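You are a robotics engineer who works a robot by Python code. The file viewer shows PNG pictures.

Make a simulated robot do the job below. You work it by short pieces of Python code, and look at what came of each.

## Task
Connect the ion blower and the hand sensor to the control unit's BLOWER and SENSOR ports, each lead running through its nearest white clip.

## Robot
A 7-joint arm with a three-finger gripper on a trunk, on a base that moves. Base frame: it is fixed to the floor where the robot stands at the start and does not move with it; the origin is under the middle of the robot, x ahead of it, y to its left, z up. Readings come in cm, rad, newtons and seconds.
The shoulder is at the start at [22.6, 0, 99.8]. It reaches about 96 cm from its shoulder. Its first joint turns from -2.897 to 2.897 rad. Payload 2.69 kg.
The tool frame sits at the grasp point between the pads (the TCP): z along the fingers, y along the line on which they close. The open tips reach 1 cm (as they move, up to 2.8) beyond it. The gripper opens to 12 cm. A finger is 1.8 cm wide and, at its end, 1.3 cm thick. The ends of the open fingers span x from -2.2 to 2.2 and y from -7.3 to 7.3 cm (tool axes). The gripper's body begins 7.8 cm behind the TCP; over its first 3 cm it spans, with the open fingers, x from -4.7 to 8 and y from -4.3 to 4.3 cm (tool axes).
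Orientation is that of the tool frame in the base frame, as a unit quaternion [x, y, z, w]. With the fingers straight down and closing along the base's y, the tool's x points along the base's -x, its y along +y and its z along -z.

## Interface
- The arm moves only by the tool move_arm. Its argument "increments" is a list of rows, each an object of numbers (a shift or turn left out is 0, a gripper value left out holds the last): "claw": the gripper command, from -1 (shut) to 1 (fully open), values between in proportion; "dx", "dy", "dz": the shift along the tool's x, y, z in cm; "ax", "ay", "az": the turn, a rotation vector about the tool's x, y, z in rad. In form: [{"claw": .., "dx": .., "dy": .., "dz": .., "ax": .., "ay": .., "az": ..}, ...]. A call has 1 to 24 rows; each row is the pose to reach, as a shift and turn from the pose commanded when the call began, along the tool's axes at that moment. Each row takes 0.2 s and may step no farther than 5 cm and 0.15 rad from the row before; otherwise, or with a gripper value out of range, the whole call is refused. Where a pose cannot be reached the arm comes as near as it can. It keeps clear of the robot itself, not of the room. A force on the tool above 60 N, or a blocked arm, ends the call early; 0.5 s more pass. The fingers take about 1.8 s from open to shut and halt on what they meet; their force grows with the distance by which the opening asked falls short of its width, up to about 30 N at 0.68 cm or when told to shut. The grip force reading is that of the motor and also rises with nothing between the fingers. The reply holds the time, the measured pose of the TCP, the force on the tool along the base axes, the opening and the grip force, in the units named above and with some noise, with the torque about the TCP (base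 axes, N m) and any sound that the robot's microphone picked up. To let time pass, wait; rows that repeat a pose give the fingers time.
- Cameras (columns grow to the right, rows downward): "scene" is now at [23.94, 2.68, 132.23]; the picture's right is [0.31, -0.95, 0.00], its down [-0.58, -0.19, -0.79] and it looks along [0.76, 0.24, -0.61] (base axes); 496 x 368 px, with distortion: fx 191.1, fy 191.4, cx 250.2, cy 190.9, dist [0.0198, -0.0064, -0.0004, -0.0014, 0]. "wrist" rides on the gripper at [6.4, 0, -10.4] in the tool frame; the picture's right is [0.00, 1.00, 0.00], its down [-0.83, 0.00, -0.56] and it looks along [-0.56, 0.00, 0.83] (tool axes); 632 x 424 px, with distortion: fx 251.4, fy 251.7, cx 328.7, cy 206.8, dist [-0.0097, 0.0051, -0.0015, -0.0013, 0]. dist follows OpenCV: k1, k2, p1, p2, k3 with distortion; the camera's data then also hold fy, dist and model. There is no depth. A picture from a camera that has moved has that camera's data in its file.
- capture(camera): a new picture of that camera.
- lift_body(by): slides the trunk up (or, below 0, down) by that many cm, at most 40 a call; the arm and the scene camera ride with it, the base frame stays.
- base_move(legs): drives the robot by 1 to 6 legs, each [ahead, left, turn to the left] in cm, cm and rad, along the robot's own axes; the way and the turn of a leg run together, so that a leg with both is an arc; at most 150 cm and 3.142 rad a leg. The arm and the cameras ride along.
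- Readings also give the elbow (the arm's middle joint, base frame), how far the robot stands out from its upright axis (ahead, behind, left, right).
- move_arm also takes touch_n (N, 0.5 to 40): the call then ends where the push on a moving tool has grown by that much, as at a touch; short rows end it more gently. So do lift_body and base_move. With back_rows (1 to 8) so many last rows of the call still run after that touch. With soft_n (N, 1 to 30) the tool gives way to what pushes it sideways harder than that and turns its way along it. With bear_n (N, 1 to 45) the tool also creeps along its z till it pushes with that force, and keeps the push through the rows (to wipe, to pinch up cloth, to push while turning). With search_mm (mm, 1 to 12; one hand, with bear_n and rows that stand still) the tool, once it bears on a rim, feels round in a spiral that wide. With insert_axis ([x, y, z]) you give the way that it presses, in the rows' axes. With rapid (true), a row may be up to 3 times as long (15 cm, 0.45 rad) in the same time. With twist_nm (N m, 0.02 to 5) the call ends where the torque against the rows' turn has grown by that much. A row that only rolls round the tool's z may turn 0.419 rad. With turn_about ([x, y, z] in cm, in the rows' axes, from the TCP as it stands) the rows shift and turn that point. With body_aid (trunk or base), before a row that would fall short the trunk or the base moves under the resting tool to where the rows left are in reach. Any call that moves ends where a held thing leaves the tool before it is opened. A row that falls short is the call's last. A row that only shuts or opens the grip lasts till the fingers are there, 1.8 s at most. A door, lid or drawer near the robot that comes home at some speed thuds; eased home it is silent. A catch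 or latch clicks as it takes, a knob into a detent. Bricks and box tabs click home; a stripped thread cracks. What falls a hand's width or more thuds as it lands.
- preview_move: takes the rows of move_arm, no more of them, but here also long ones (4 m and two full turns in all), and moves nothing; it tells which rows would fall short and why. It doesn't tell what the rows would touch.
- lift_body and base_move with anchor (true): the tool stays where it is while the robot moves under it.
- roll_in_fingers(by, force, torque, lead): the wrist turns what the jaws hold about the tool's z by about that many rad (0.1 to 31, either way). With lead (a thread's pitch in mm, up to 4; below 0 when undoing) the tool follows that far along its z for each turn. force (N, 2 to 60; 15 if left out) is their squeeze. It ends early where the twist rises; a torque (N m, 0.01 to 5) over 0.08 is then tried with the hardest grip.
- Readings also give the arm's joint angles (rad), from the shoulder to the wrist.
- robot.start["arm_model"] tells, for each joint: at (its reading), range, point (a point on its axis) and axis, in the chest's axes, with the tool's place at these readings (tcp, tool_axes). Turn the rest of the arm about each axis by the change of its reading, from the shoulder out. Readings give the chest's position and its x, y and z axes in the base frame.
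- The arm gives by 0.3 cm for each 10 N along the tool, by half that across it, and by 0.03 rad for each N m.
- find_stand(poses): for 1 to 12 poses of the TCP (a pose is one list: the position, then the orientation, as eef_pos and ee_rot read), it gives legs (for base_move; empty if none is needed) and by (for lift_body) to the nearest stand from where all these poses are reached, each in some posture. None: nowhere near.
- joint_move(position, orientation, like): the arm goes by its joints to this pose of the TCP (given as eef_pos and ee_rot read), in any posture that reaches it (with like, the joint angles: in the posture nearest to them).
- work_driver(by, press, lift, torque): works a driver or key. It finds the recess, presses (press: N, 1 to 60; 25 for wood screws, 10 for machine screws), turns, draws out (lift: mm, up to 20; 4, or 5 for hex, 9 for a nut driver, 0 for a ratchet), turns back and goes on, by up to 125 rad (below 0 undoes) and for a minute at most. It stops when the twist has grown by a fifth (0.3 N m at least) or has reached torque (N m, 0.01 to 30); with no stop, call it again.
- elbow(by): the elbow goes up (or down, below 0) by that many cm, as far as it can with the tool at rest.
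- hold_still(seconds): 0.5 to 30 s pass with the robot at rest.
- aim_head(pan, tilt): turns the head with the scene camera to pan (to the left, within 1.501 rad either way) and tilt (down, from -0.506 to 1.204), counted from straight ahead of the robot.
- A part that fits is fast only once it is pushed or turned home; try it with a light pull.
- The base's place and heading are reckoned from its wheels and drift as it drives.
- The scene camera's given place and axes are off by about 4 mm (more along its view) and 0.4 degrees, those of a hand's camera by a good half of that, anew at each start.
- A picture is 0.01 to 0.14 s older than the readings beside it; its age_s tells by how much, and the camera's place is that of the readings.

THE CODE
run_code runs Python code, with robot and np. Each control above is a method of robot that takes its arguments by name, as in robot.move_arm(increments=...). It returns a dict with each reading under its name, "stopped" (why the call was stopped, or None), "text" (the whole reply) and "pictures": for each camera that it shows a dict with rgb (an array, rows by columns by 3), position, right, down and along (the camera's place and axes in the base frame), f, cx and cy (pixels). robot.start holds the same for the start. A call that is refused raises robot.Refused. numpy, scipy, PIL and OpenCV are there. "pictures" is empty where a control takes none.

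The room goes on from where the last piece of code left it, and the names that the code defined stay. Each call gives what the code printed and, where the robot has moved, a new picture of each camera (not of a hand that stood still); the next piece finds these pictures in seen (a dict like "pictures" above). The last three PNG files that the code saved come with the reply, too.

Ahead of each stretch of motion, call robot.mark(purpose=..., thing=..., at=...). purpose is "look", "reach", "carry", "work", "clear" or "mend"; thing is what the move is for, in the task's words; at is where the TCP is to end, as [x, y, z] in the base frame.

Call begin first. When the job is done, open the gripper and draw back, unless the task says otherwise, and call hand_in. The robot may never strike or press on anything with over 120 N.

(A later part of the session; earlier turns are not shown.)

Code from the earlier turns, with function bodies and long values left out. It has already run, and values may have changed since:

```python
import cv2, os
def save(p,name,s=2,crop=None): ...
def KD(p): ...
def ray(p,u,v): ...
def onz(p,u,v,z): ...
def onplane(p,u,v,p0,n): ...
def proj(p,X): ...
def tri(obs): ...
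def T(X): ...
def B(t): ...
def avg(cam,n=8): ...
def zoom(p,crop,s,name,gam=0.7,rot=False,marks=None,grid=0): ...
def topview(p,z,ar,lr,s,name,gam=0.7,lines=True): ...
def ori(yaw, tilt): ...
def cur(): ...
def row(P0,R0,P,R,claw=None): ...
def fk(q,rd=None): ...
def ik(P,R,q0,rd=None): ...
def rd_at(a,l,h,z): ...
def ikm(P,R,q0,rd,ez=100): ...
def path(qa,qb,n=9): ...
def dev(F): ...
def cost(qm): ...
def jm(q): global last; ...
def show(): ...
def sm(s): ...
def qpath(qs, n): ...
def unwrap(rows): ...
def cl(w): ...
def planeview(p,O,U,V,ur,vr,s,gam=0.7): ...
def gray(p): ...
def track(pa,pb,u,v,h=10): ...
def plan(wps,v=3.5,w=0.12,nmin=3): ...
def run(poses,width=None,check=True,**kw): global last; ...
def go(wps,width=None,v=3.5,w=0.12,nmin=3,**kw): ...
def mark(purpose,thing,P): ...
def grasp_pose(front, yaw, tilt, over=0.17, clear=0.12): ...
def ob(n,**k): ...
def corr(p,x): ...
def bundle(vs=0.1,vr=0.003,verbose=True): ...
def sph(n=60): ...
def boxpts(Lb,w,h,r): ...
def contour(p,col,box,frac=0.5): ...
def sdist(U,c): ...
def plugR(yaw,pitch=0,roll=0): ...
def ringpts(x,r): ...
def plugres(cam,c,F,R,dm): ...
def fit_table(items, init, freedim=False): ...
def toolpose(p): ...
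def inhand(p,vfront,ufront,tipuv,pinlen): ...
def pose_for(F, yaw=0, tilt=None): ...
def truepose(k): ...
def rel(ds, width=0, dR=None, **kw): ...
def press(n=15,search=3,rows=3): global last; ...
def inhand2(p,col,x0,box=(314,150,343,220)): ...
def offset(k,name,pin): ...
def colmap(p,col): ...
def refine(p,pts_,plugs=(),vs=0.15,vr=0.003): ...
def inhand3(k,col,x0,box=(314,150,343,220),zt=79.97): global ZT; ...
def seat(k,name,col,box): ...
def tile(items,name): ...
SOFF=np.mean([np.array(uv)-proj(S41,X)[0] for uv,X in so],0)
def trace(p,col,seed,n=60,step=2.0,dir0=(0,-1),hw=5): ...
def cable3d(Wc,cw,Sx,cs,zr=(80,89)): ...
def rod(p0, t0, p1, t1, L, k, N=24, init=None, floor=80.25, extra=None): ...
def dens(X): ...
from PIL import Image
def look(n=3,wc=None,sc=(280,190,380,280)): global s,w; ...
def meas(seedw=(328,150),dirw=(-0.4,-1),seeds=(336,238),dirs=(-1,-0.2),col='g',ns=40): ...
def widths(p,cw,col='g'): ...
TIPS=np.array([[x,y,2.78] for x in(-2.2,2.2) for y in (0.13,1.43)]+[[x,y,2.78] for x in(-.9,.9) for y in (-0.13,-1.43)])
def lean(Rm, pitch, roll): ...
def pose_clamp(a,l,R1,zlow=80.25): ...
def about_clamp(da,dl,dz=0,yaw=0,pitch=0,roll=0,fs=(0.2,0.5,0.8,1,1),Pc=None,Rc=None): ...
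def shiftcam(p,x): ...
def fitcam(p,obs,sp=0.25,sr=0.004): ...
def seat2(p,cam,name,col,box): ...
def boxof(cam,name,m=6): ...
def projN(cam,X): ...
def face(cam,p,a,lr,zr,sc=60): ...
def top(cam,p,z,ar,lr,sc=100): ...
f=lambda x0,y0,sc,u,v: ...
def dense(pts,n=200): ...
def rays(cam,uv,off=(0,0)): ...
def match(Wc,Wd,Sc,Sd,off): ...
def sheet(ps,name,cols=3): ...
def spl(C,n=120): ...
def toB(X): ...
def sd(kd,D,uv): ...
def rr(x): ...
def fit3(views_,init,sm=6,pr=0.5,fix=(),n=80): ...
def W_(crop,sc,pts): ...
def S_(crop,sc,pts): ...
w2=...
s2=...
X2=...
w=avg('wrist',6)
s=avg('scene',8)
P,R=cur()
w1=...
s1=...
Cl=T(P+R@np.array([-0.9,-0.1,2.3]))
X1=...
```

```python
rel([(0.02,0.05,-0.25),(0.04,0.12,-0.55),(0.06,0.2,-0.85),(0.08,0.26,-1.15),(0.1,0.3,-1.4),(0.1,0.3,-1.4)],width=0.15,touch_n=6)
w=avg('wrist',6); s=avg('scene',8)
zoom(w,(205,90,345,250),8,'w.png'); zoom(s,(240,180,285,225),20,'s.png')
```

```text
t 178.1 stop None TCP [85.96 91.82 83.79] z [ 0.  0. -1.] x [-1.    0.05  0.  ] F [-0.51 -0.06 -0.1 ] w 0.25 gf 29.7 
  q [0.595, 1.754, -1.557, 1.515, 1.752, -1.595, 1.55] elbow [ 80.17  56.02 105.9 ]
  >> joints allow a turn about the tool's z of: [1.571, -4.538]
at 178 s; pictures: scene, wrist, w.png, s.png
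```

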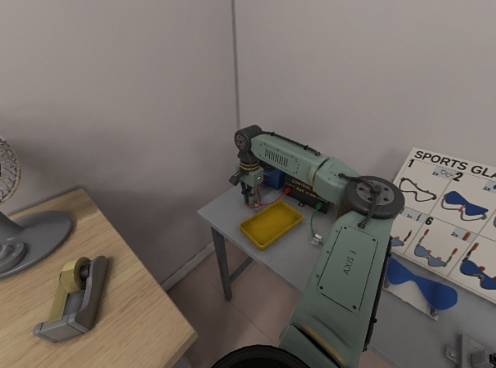

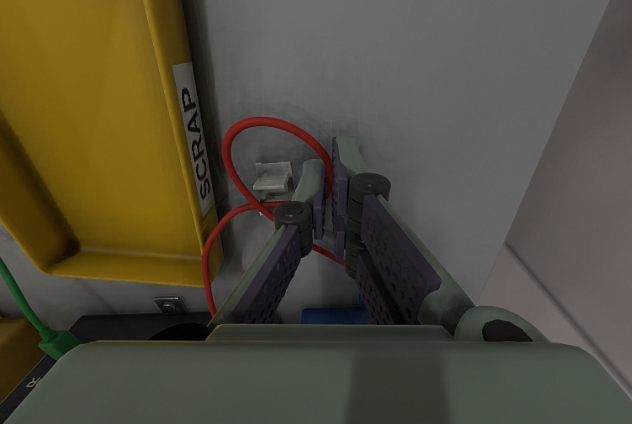

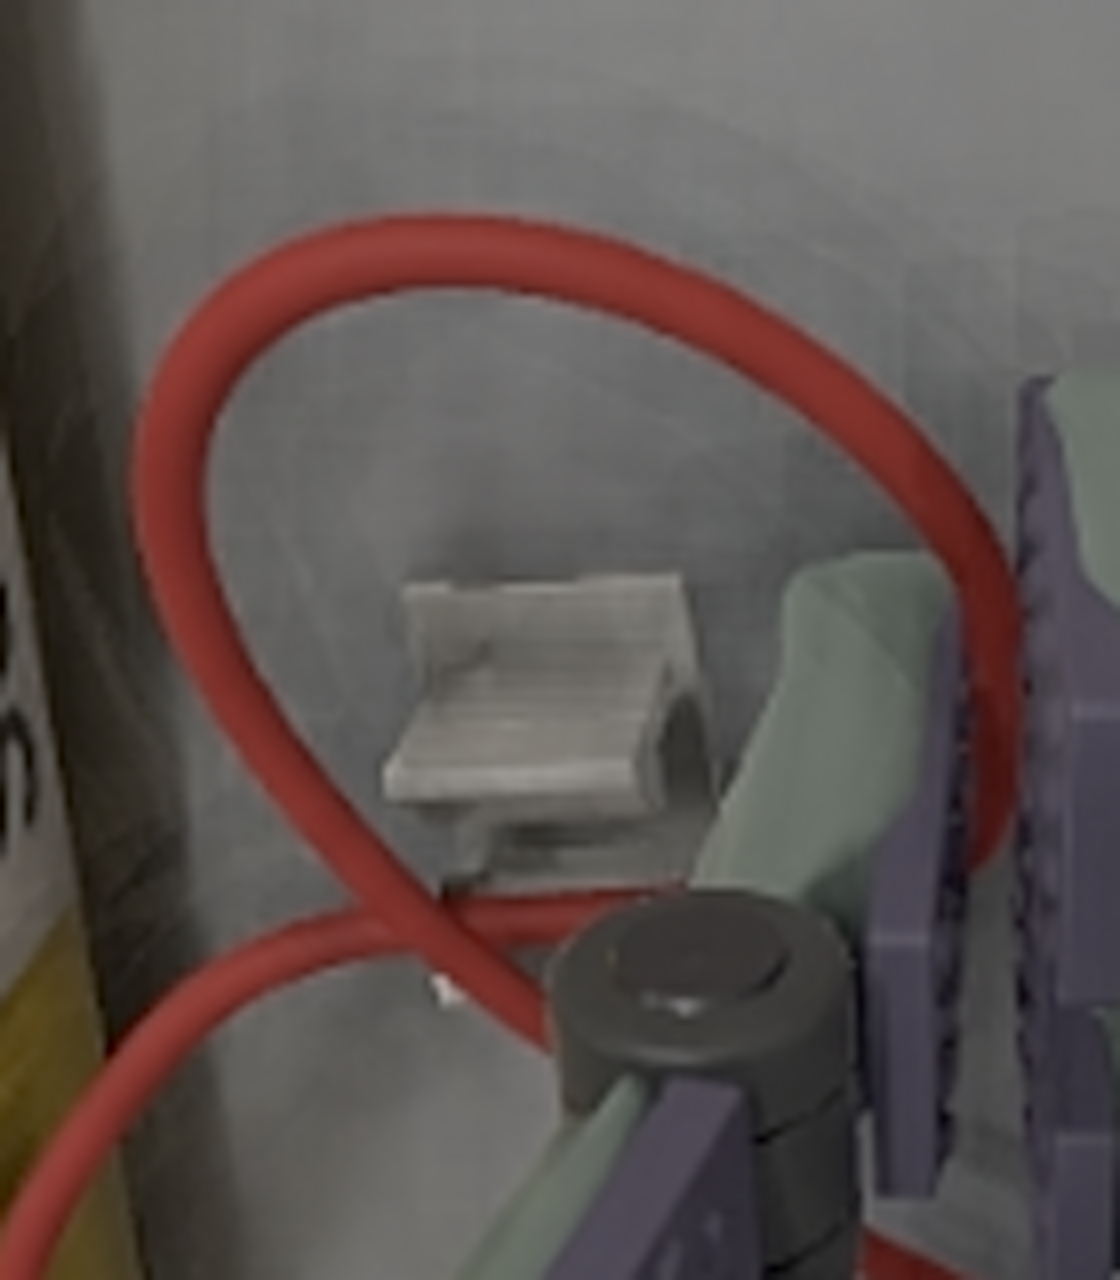

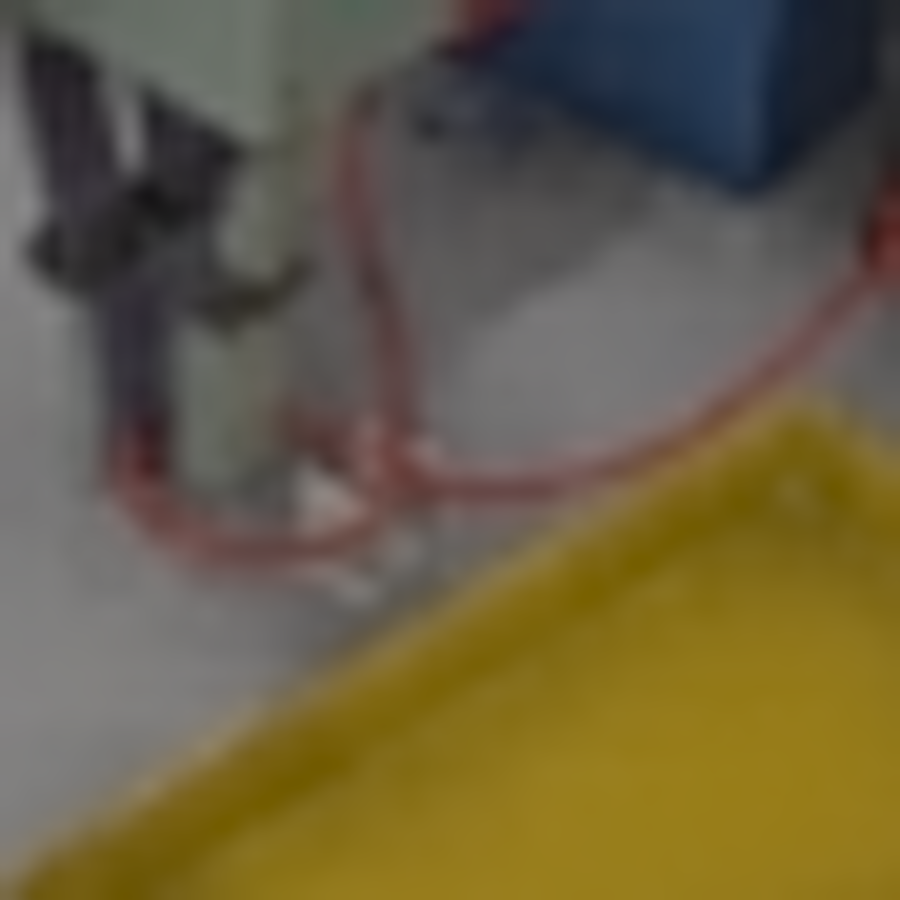

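```python
P,R=cur()
w1=W_((205,90),8,[(15,1275),(65,1165),(125,1075),(190,1005),(265,957),(350,932),(430,922),(510,916),(590,912),(660,908)])
s1=S_((240,180),20,[(880,258),(820,325),(750,392),(680,440),(600,472),(520,486),(450,486),(400,472),(350,452),(300,428)])
Cl=T(P+R@np.array([-0.9,-0.1,2.3]))
X1=fit3([(w,w1,1),(s,s1,2)],[(96.7,82.95,83.83),(94.7,83.1,83.3),(92.7,83.4,82.9),(90.7,84.3,82.5),(89.0,85.5,82.2),(88.0,87.1,82),(87.6,88.7,81.8),(87.3,90.3,81.6),Cl],fix=(0,8))
print(X1[::3])
print([np.round(T(onz(w,*f(205,90,8,*p),80.15))[:2],2) for p in [(402,586),(682,575)]],[np.round(T(onz(w,*f(205,90,8,*p),81.25))[:2],2) for p in [(655,815),(470,824),(480,876),(690,872)]],[np.round(T(onz(w,*f(205,90,8,*p),81.85))[:2],2) for p in [(638,775),(388,782),(440,1000)]])
```

```text
rms [0.16, 0.22]
[[  0.    96.7   82.98  83.84 173.45]
 [  0.63  96.09  83.04  83.71 175.59]
 [  1.25  95.48  83.07  83.59 177.42]
 [  1.87  94.88  83.09  83.46 178.36]
 [  2.49  94.26  83.11  83.33 178.38]
 [  3.13  93.63  83.13  83.22 177.52]
 [  3.79  92.98  83.17  83.11 175.9 ]
 [  4.48  92.3   83.23  83.02 173.48]
 [  5.2   91.6   83.33  82.93 169.21]
 [  5.95  90.88  83.51  82.85 162.88]
 [  6.72  90.16  83.79  82.75 154.74]
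 [  7.52  89.47  84.17  82.64 147.11]
 [  8.3   88.85  84.63  82.53 140.42]
 [  9.02  88.33  85.12  82.4  133.26]
 [  9.65  87.95  85.59  82.27 123.79]
 [ 10.18  87.7   86.05  82.15 111.93]
 [ 10.69  87.57  86.52  82.04  99.8 ]
 [ 11.19  87.53  87.02  81.93  90.48]
 [ 11.73  87.55  87.54  81.84  86.41]
 [ 12.27  87.58  88.08  81.76  87.1 ]
 [ 12.82  87.59  88.62  81.69  92.05]
 [ 13.36  87.54  89.16  81.64  97.57]
 [ 13.89  87.45  89.68  81.59 101.92]
 [ 14.42  87.33  90.19  81.55 105.19]
 [ 14.92  87.19  90.67  81.52 107.41]
 [ 15.4   87.04  91.12  81.5  108.54]
 [ 15.84  86.9   91.54  81.49 108.44]]
[array([85.65, 87.13]), array([85.66, 89.24])] [array([87.08, 88.99]), array([87.09, 87.6 ]), array([87.55, 87.59]), array([87.59, 89.18])] [array([86.41, 89.05]), array([86.38, 87.29]), array([88.26, 87.28])]
at 178 s; pictures: none, as the robot has not moved
```

```python
CL=np.array([-0.6,0,2.25])
P,R=cur(); C0=T(P+R@CL); z0=(P+TIPS@R.T)[:,2].min(); print(C0,z0)
poses=[]
for g in (0.1,0.28,0.48,0.68,0.86,0.97,1,1):
    Rf=lean(R,-5*g,12*g); poses.append((pose_clamp(C0[0]-0.38*g,C0[1]-0.2*g,Rf,z0+(80.28-z0)*g),Rf))
print(T(poses[-1][0]),T(poses[-1][0]+poses[-1][1]@CL),T(poses[-1][1][:,1]),T(poses[-1][1][:,0]))
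run(poses,0.15,touch_n=5)
w=avg('wrist',6); s=avg('scene',8)
zoom(w,(190,95,330,255),8,'w.png'); zoom(s,(240,180,285,225),20,'s.png')
```

```text
[86.55 91.79 81.54] 81.01
[85.75 91.14 83.36] [86.17 91.59 81.12] [0.06 0.98 0.21] [-1.    0.04  0.09]
t 179.9 stop None TCP [85.83 90.87 83.4 ] z [-0.07  0.21 -0.98] x [-1.    0.05  0.08] F [-0.57 -0.18  1.  ] w 0.25 gf 29.5 
  q [0.745, 1.67, -1.487, 1.632, 1.766, -1.447, 1.52] elbow [ 80.14  50.52 103.19]
  >> joints allow a turn about the tool's z of: [1.745, -4.538]
at 180 s; pictures: scene, wrist, w.png, s.png
```

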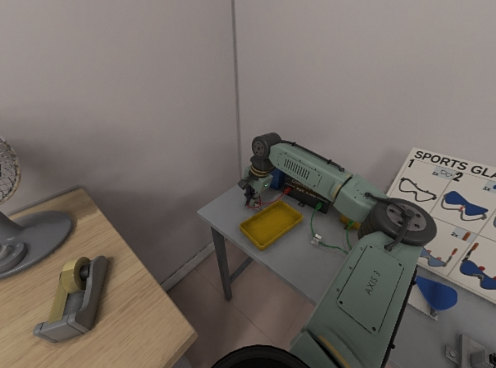

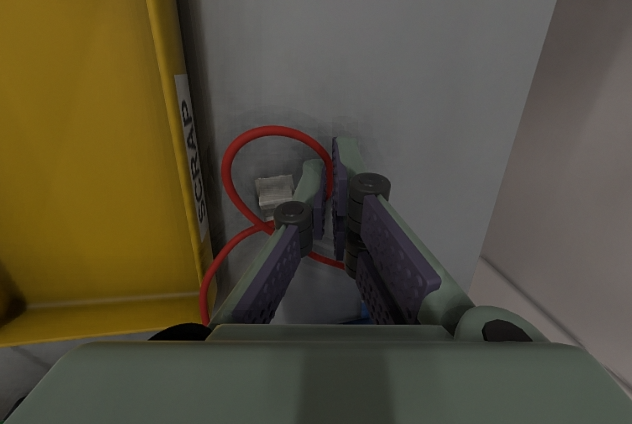

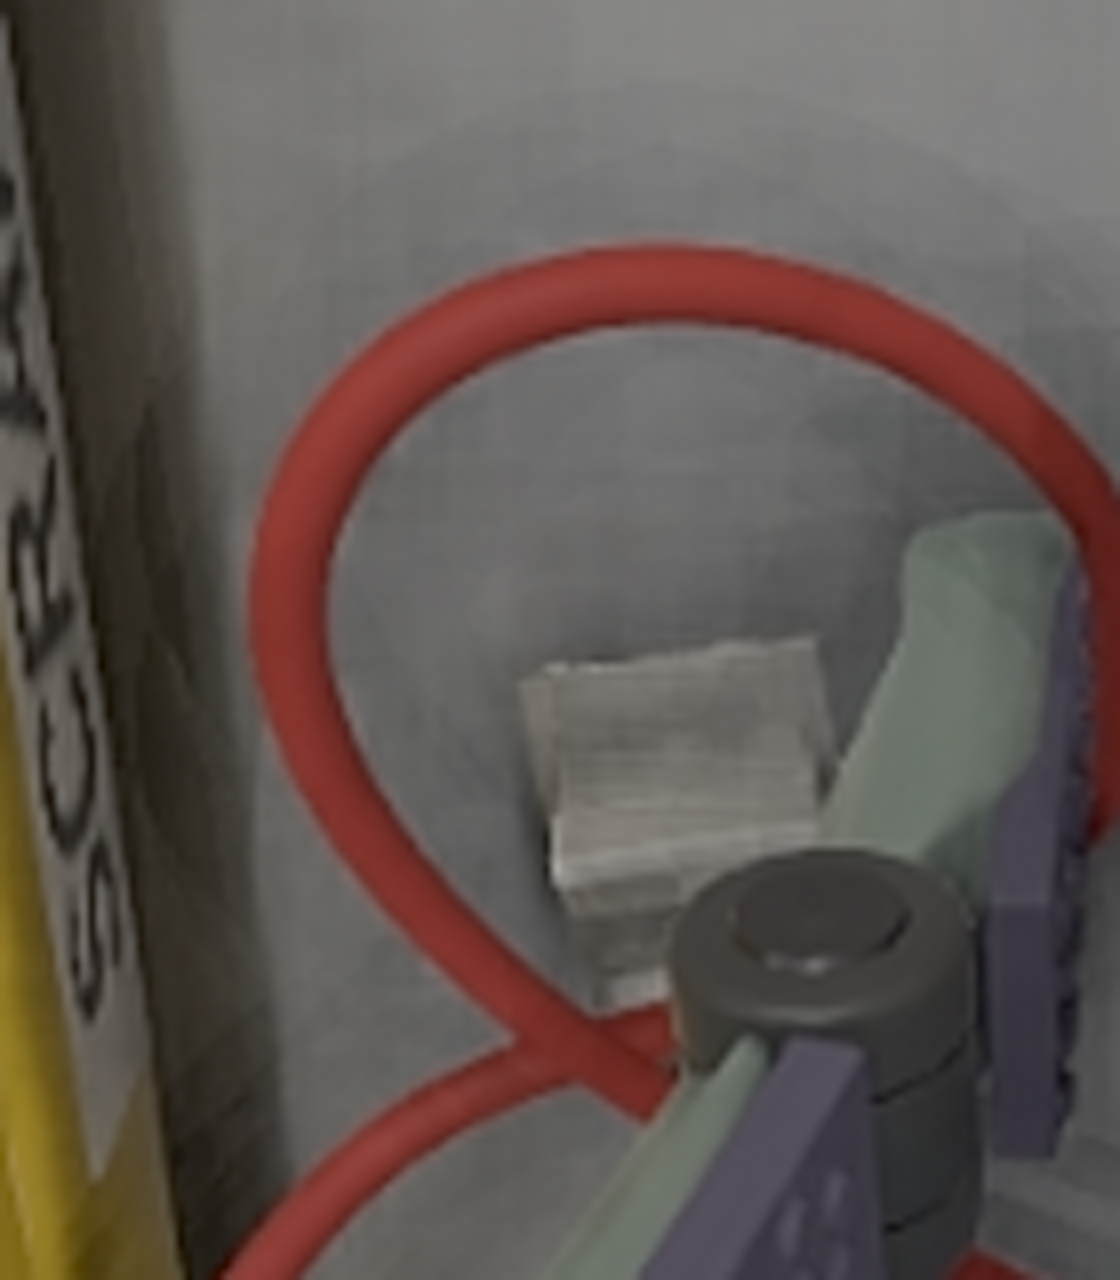

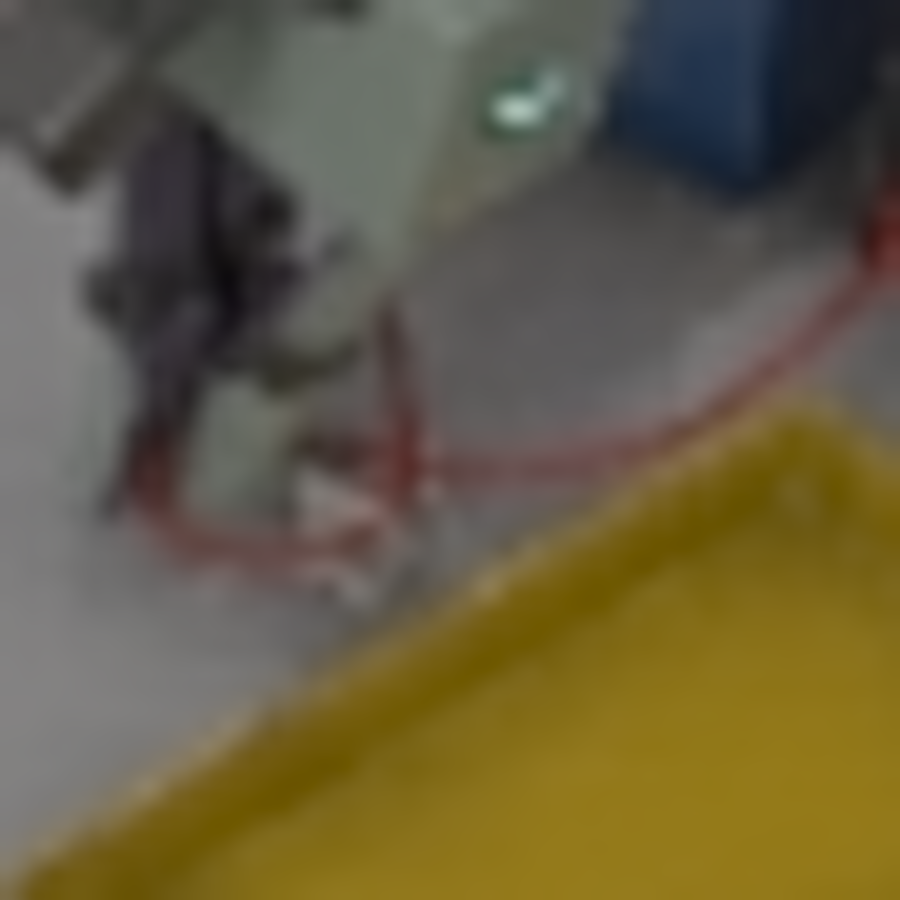

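```python
P,R=cur()
zoom(w,(180,190,300,335),9,'w.png')
cw=np.array(trace(w,'r',(205,315),n=55,step=2.0,dir0=(0,-1),hw=4)); print(cw[::5])
cw=cw[cw[:,0]<251]
w1=dense(np.r_[cw[::4],[f(190,95,8,600,1048),f(190,95,8,665,1030)]],300)
s1=S_((240,180),20,[(880,262),(820,330),(750,392),(680,433),(600,458),(520,467),(450,465),(400,460),(350,452),(305,440)])
Cl=T(P+R@np.array([-0.9,-0.1,2.3]))
X1=fit3([(w,w1,1),(s,s1,2)],[(96.7,82.95,83.83),(94.7,83.1,83.4),(92.7,83.4,83.1),(90.7,84.1,83),(89.0,85.3,82.8),(88.0,87.0,82.4),(87.5,88.5,81.9),(87.1,90.0,81.3),Cl],fix=(0,8))
print(X1[::3])
print([np.round(T(onz(w,*f(190,95,8,*p),80.15))[:2],2) for p in [(545,665),(815,638)]],[np.round(T(onz(w,*f(190,95,8,*p),81.25))[:2],2) for p in [(575,918),(600,978)]],[np.round(T(onz(w,*f(190,95,8,*p),81.85))[:2],2) for p in [(553,872),(815,835)]])
```

```text
[[204.05 315.  ]
 [202.51 305.  ]
 [202.38 295.01]
 [204.39 285.21]
 [207.98 275.87]
 [212.94 267.18]
 [218.44 258.83]
 [224.44 250.82]
 [231.12 243.39]
 [238.69 236.86]
 [247.32 231.81]]
rms [0.17, 0.2]
[[  0.    96.7   82.97  83.84 177.74]
 [  0.63  96.08  82.99  83.73 178.68]
 [  1.26  95.46  83.    83.62 179.18]
 [  1.89  94.84  83.01  83.5  178.99]
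 [  2.53  94.21  83.02  83.4  178.14]
 [  3.17  93.57  83.05  83.3  176.63]
 [  3.82  92.93  83.1   83.21 174.5 ]
 [  4.47  92.29  83.17  83.14 171.66]
 [  5.13  91.64  83.29  83.08 167.17]
 [  5.8   91.    83.47  83.03 160.75]
 [  6.47  90.39  83.74  82.98 152.54]
 [  7.15  89.82  84.09  82.91 145.09]
 [  7.82  89.29  84.5   82.84 139.45]
 [  8.45  88.83  84.92  82.76 134.96]
 [  9.01  88.46  85.33  82.66 130.16]
 [  9.51  88.16  85.72  82.56 122.97]
 [  9.96  87.95  86.11  82.46 113.24]
 [ 10.4   87.82  86.51  82.36 102.75]
 [ 10.84  87.76  86.93  82.25  96.86]
 [ 11.3   87.71  87.38  82.14  96.35]
 [ 11.81  87.64  87.86  82.01 100.04]
 [ 12.36  87.53  88.38  81.86 103.84]
 [ 12.94  87.38  88.92  81.71 106.56]
 [ 13.54  87.21  89.47  81.55 108.52]
 [ 14.14  87.02  90.02  81.39 109.91]
 [ 14.73  86.82  90.55  81.24 110.84]
 [ 15.29  86.62  91.06  81.1  111.33]]
[array([85.69, 87.42]), array([85.76, 89.34])] [array([87.17, 87.38]), array([87.68, 87.46])] [array([86.48, 87.38]), array([86.49, 89.12])]
at 180 s; pictures: w.png
```

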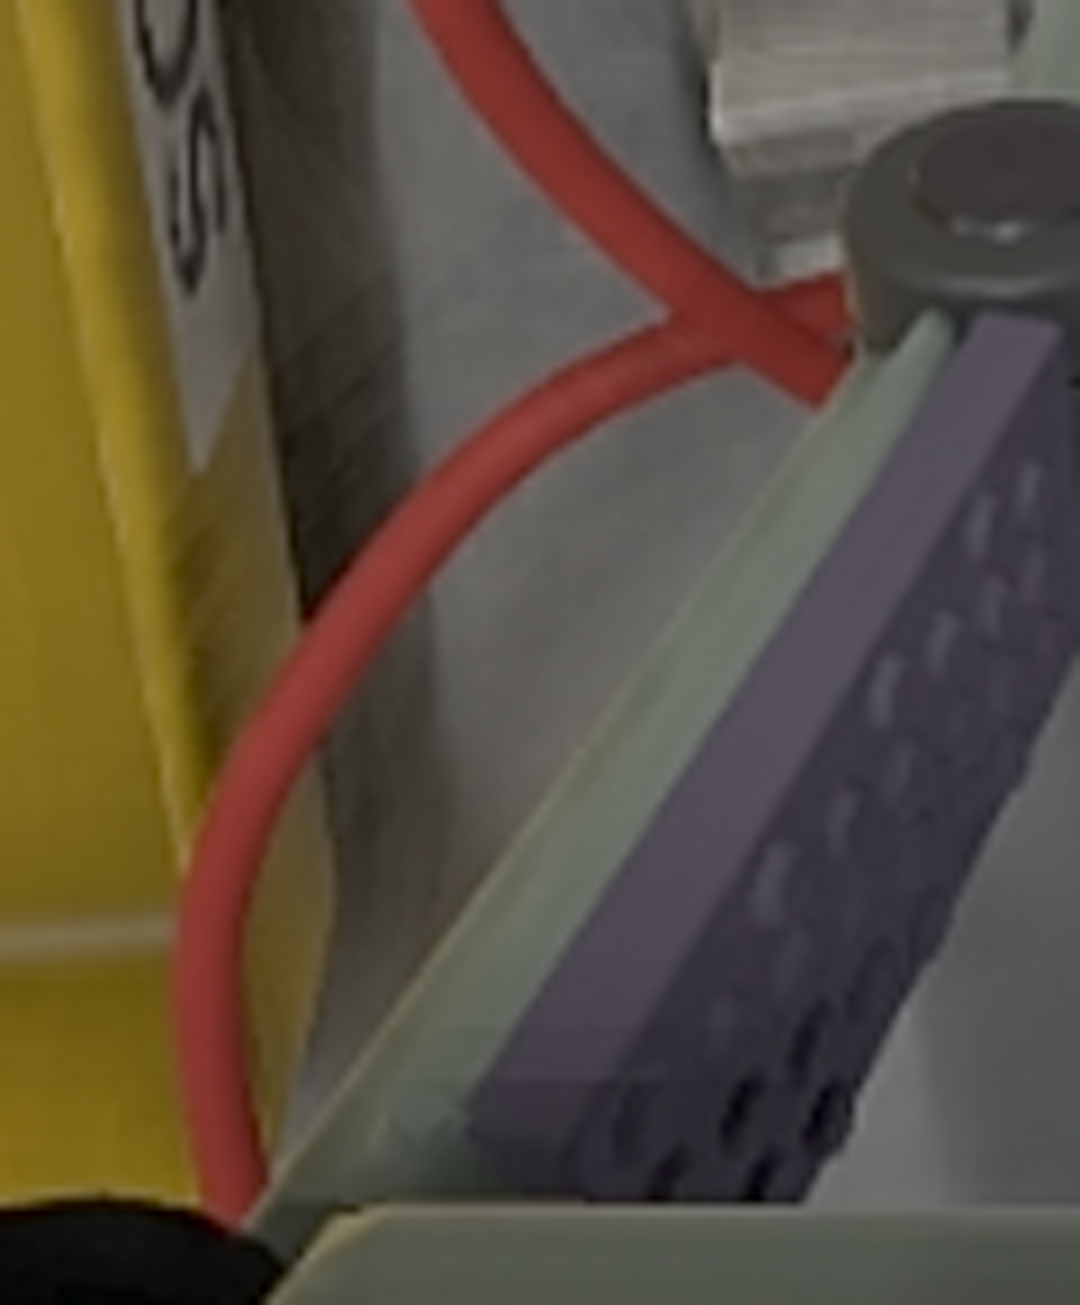

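```python
s=avg('scene',16)
def overlay(p,crop,sc,name,lines,off=(0,0),gam=0.7):
    im=np.clip(255*(np.clip(p['rgb'],0,255)/200.)**gam,0,255).astype(np.uint8)[crop[1]:crop[3],crop[0]:crop[2]]
    im=cv2.resize(im,None,fx=sc,fy=sc,interpolation=cv2.INTER_LANCZOS4).copy()
    for X,col in lines:
        uv=(projN(p,toB(np.array(X,float)))+off-crop[:2]+0.5)*sc-0.5
        cv2.polylines(im,[np.round(uv).astype(np.int32)],False,col,1,cv2.LINE_AA)
    Image.fromarray(im).save(name)
def cliplines(a0,l0=87.37,l1=89.16):
    L=[]
    for da,z,c in [(-1,81.85,(0,255,255)),(1,81.85,(0,255,255)),(-.27,81.25,(0,0,255)),(.27,81.25,(0,0,255))]:
        L.append(([(a0+da,l0,z),(a0+da,l1,z)],c))
    L.append(([(a0-1.7,l0-.2,80.1),(a0+1.5,l0-.2,80.1),(a0+1.5,l1+.2,80.1),(a0-1.7,l1+.2,80.1),(a0-1.7,l0-.2,80.1)],(0,255,0)))
    return L
overlay(s,(246,192,272,216),40,'s.png',cliplines(87.43),off=SOFF)
for uv in [f(240,180,20,305,440),f(240,180,20,350,452)]:
    print([np.round(T(onz(s,*(np.array(uv)-SOFF),z)),2) for z in (81.2,81.5,81.8,82.1)])
```

```text
[array([87.52, 89.96, 81.2 ]), array([87.27, 89.75, 81.5 ]), array([87.01, 89.55, 81.8 ]), array([86.76, 89.34, 82.1 ])]
[array([87.83, 89.09, 81.2 ]), array([87.58, 88.88, 81.5 ]), array([87.32, 88.68, 81.8 ]), array([87.07, 88.48, 82.1 ])]
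at 180 s; pictures: s.png
```

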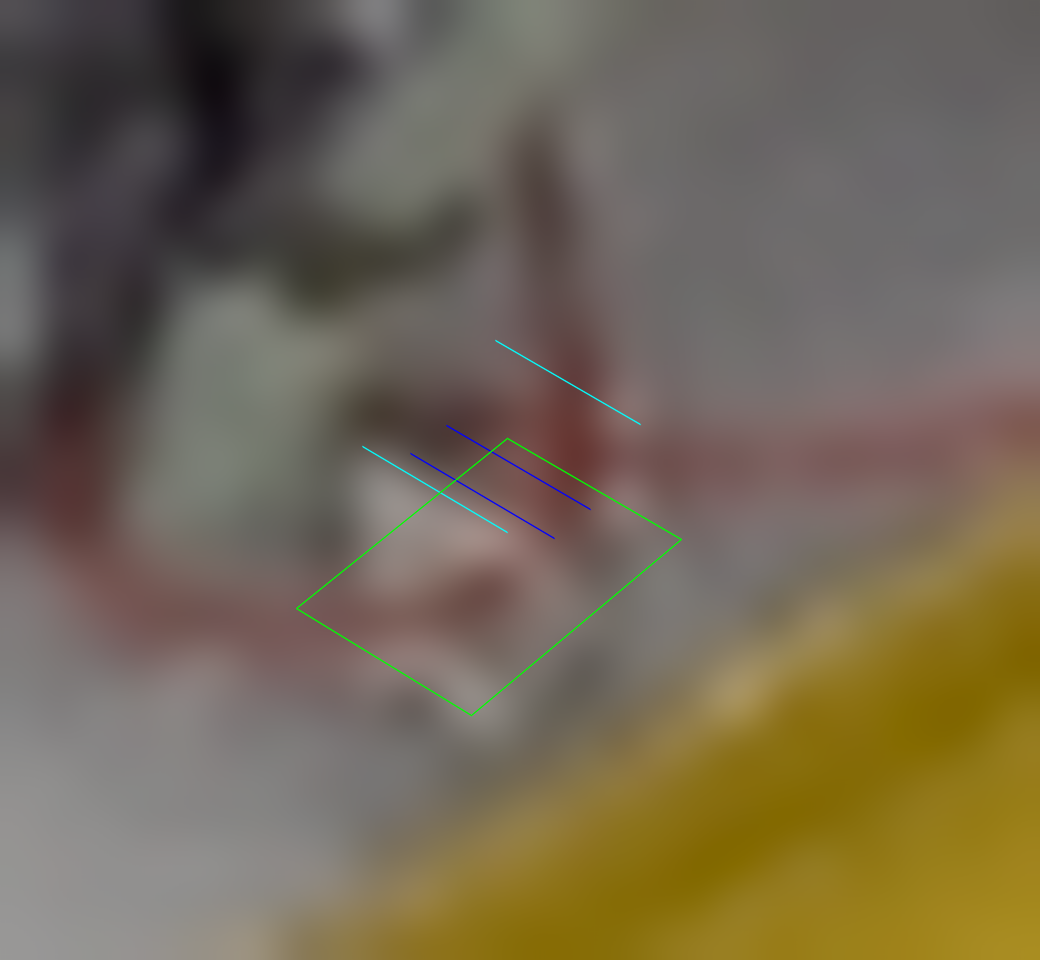

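```python
print('rim',[np.round(T(onz(w,*f(180,190,9,*p),82.8))[:2],2) for p in [(30,50),(130,550),(180,840)]])
print('wall foot',[np.round(T(onz(w,*f(180,190,9,*p),80.05))[:2],2) for p in [(255,350),(300,600),(333,870)]])
for z in (82.4,82.8,83.2): print(z,[tuple(np.round(T(onz(w,u,v,z))[:2],2).tolist()) for u,v in cw[:30:5]])
print(widths_r if 'widths_r' in globals() else '')
im=w['rgb'].astype(np.float32); g=im[...,0]-im[...,1]
for i in range(2,len(cw)-2,4):
    t=cw[i+2]-cw[i-2]; t/=np.linalg.norm(t); nn=np.array([-t[1],t[0]]); ss_=np.linspace(-8,8,129); Qq=(cw[i]+ss_[:,None]*nn).astype(np.float32)
    v=cv2.remap(g,Qq[:,0][None],Qq[:,1][None],cv2.INTER_LINEAR)[0]
    print(np.round(cw[i]),(v>0.5*(v.max()+max(v[0],v[-1]))).sum()/8,end=' | ')
Image.fromarray(np.clip(255*(np.clip(w['rgb'],0,255)/160.)**0.7,0,255).astype(np.uint8)).resize((1264,848),Image.BICUBIC).save('w.png')
```

```text
rim [array([85.03, 84.33]), array([88.13, 83.85]), array([90.32, 83.47])]
wall foot [array([88.58, 83.86]), array([90.73, 83.56]), array([93.36, 83.09])]
82.4 [(93.32, 82.75), (92.45, 82.92), (91.64, 83.14), (90.92, 83.47), (90.28, 83.85), (89.72, 84.27)]
82.8 [(92.87, 82.96), (92.03, 83.12), (91.25, 83.34), (90.55, 83.66), (89.94, 84.02), (89.4, 84.43)]
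83.2 [(92.43, 83.18), (91.61, 83.33), (90.86, 83.54), (90.19, 83.84), (89.59, 84.2), (89.08, 84.59)]

[203. 311.] 6.5 | [202. 303.] 6.75 | [202. 295.] 6.875 | [204. 287.] 6.875 | [206. 280.] 6.625 | [210. 272.] 7.0 | [214. 265.] 7.0 | [218. 259.] 7.0 | [223. 252.] 7.375 | [228. 246.] 7.375 | [234. 241.] 7.25 | [240. 236.] 7.25 | [247. 232.] 7.125 |
at 180 s; pictures: w.png
```

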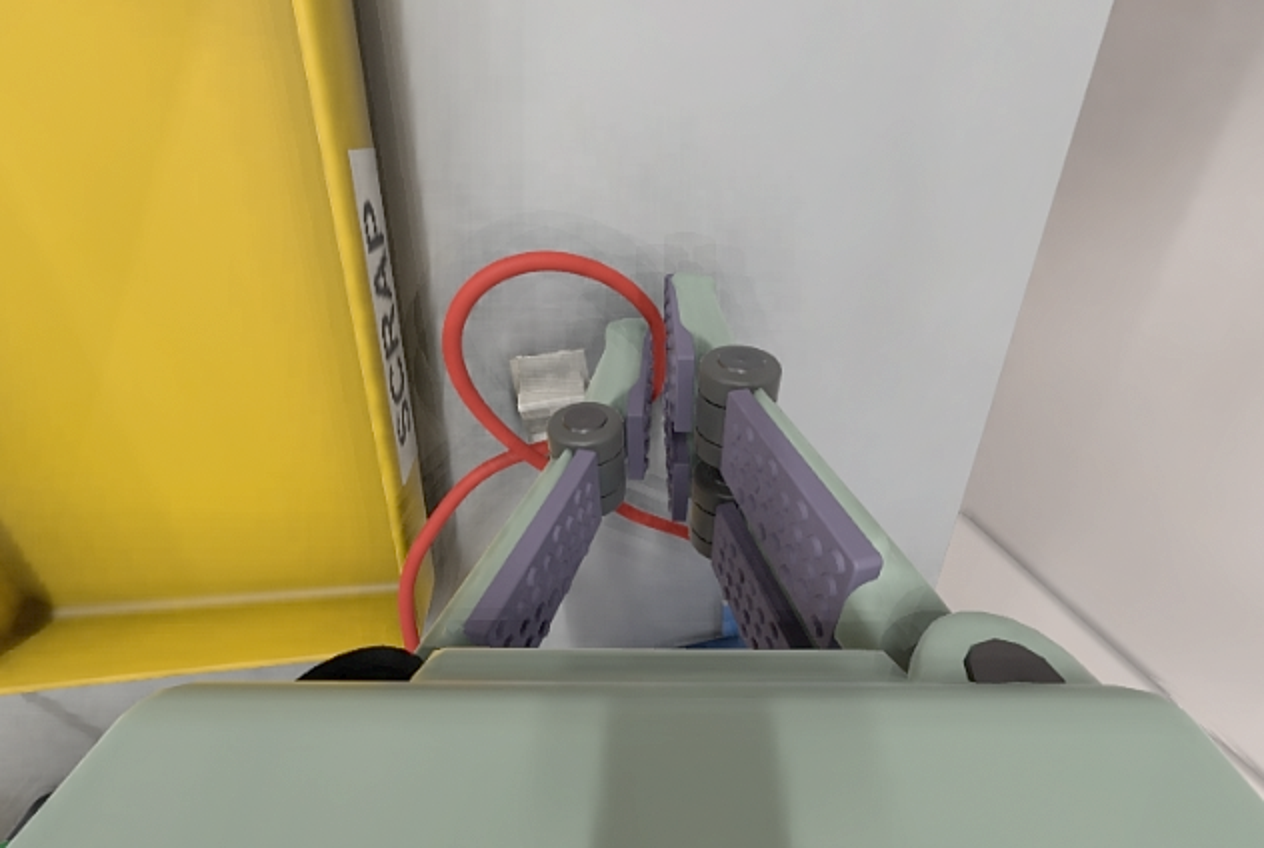

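```python
mark('mend','red lead (ion blower): bight off the tray rim',B([86.1,91.3,85.4]))
rel([(0.03,0.1,0.2),(0.1,0.25,0.6),(0.17,0.35,1.1),(0.23,0.42,1.6),(0.25,0.45,1.95),(0.25,0.45,2.0)],width=0.15,touch_n=6)
w=avg('wrist',6); s=avg('scene',8)
zoom(w,(190,110,350,310),6,'w.png'); zoom(s,(240,180,285,225),20,'s.png')
```

```text
t 181.4 stop None TCP [86.05 91.32 85.24] z [-0.07  0.21 -0.98] x [-1.    0.05  0.08] F [0.29 0.09 0.  ] w 0.25 gf 30.0 
  q [0.726, 1.689, -1.459, 1.6, 1.787, -1.478, 1.515] elbow [ 80.14  51.25 104.  ]
  >> joints allow a turn about the tool's z of: [1.745, -4.538]
at 181 s; pictures: scene, wrist, w.png, s.png
```

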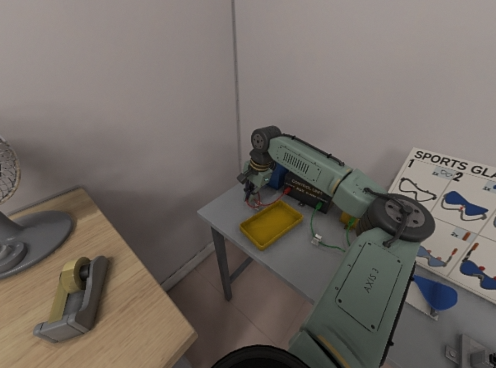

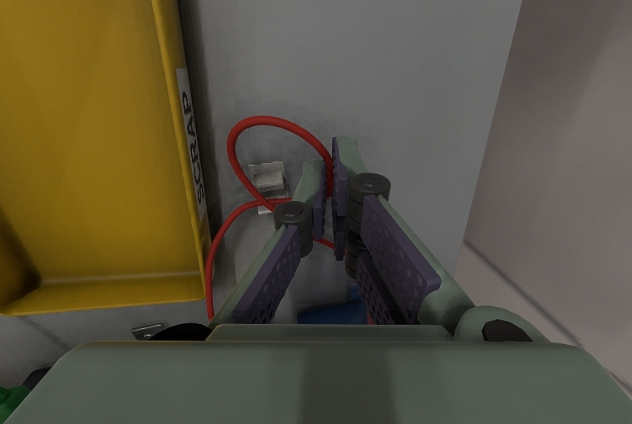

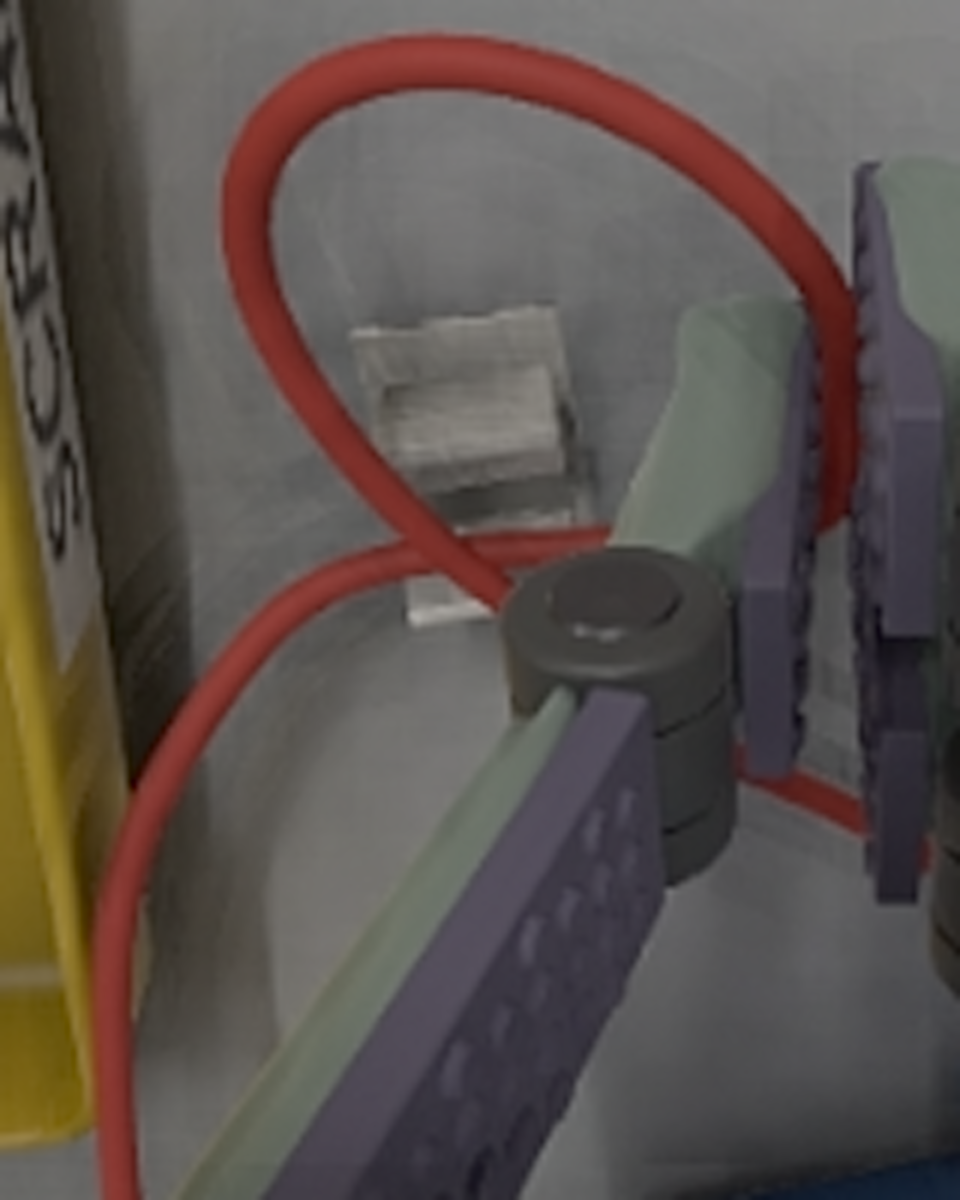

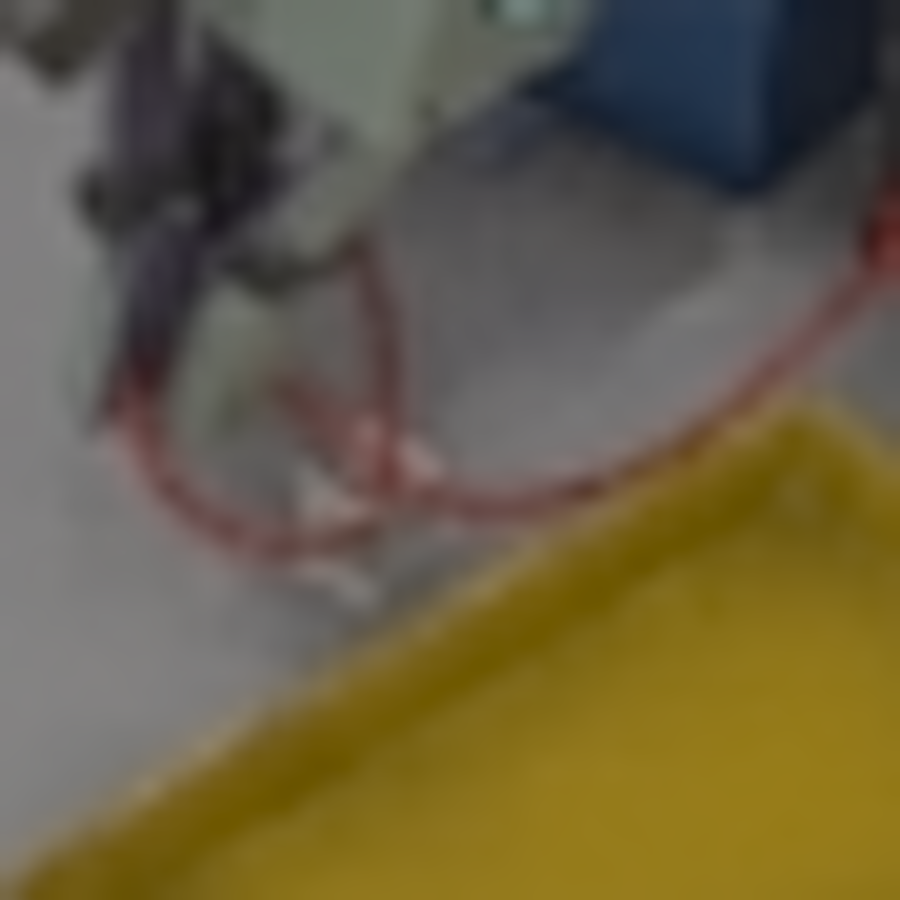

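```python
P,R=cur()
w1=W_((190,110),6,[(120,1195),(114,1080),(113,960),(130,860),(165,770),(215,685),(270,615),(335,575),(400,558),(490,550),(550,545),(610,540)])
s1=S_((240,180),20,[(880,262),(820,325),(750,395),(680,450),(600,492),(520,511),(450,505),(400,483),(350,448),(310,412),(280,385)])
Cl=T(P+R@np.array([-0.9,-0.1,2.3]))
X1=fit3([(w,w1,1),(s,s1,2)],[(96.7,82.95,83.83),(94.7,83.1,83.3),(92.7,83.4,82.7),(90.7,84.1,82.1),(89.0,85.3,81.7),(87.9,86.8,81.7),(87.4,88.5,82.1),(87.2,90.2,82.6),Cl],fix=(0,8))
print(X1[::3])
print([np.round(T(onz(w,*f(190,110,6,*p),80.15))[:2],2) for p in [(352,332),(556,308)]],[np.round(T(onz(w,*f(190,110,6,*p),81.25))[:2],2) for p in [(425,493),(562,473),(460,521),(575,508)]],[np.round(T(onz(w,*f(190,110,6,*p),81.85))[:2],2) for p in [(395,460),(558,438),(412,620)]])
print('rim',[np.round(T(onz(w,*f(190,110,6,*p),82.8))[:2],2) for p in [(10,460),(55,830),(85,1090)]])
print('wall foot',[np.round(T(onz(w,*f(190,110,6,*p),80.05))[:2],2) for p in [(100,590),(128,770),(150,940)]])
```

```text
rms [0.11, 0.2]
[[  0.    96.7   82.97  83.84 173.95]
 [  0.72  96.01  83.04  83.67 174.36]
 [  1.42  95.33  83.1   83.47 174.48]
 [  2.11  94.68  83.17  83.27 174.17]
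 [  2.78  94.04  83.23  83.06 173.39]
 [  3.44  93.43  83.31  82.85 172.09]
 [  4.08  92.83  83.4   82.64 170.24]
 [  4.7   92.25  83.52  82.44 167.75]
 [  5.31  91.69  83.65  82.25 164.17]
 [  5.9   91.15  83.83  82.06 159.37]
 [  6.49  90.64  84.05  81.88 153.45]
 [  7.08  90.15  84.33  81.7  147.68]
 [  7.67  89.68  84.66  81.54 142.91]
 [  8.27  89.24  85.02  81.39 139.13]
 [  8.87  88.81  85.42  81.28 134.95]
 [  9.46  88.42  85.85  81.2  127.92]
 [ 10.03  88.11  86.33  81.16 117.42]
 [ 10.6   87.9   86.86  81.19 104.85]
 [ 11.18  87.8   87.43  81.26  96.73]
 [ 11.77  87.75  88.01  81.39  93.59]
 [ 12.36  87.71  88.57  81.55  95.02]
 [ 12.92  87.65  89.09  81.73  98.34]
 [ 13.46  87.56  89.59  81.93 102.08]
 [ 14.    87.44  90.07  82.15 105.99]
 [ 14.54  87.29  90.54  82.38 109.8 ]
 [ 15.1   87.1   91.01  82.6  113.27]
 [ 15.68  86.88  91.5   82.83 116.22]]
[array([85.67, 87.33]), array([85.68, 89.45])] [array([87.1 , 87.84]), array([87.09, 89.25]), array([87.48, 88.13]), array([87.52, 89.33])] [array([86.44, 87.69]), array([86.44, 89.28]), array([88.23, 87.51])]
rim [array([85.55, 84.65]), array([89.45, 83.85]), array([92.9 , 83.13])]
wall foot [array([88.27, 84.06]), array([90.66, 83.69]), array([93.23, 83.24])]
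at 181 s; pictures: none, as the robot has not moved
```

```python
mark('work','red lead (ion blower) into its white clip',B([85.7,91.0,83.4]))
rel([(-0.07,-0.05,-0.02),(-0.15,-0.1,-0.05),(-0.23,-0.16,-0.1),(-0.31,-0.22,-0.16),(-0.38,-0.27,-0.22),(-0.42,-0.3,-0.25),(-0.42,-0.3,-0.25)],width=0.15,touch_n=6)
w=avg('wrist',6); s=avg('scene',8)
zoom(w,(215,130,325,250),10,'w.png'); zoom(s,(240,180,285,225),20,'s.png')
```

```text
t 182.9 stop None TCP [85.5  91.07 85.07] z [-0.07  0.21 -0.98] x [-1.    0.05  0.08] F [-0.73 -0.34 -0.2 ] w 0.25 gf 30.1 
  q [0.735, 1.686, -1.459, 1.621, 1.784, -1.475, 1.525] elbow [ 80.39  50.89 103.69]
  >> joints allow a turn about the tool's z of: [1.571, -4.538]
at 183 s; pictures: scene, wrist, w.png, s.png
```

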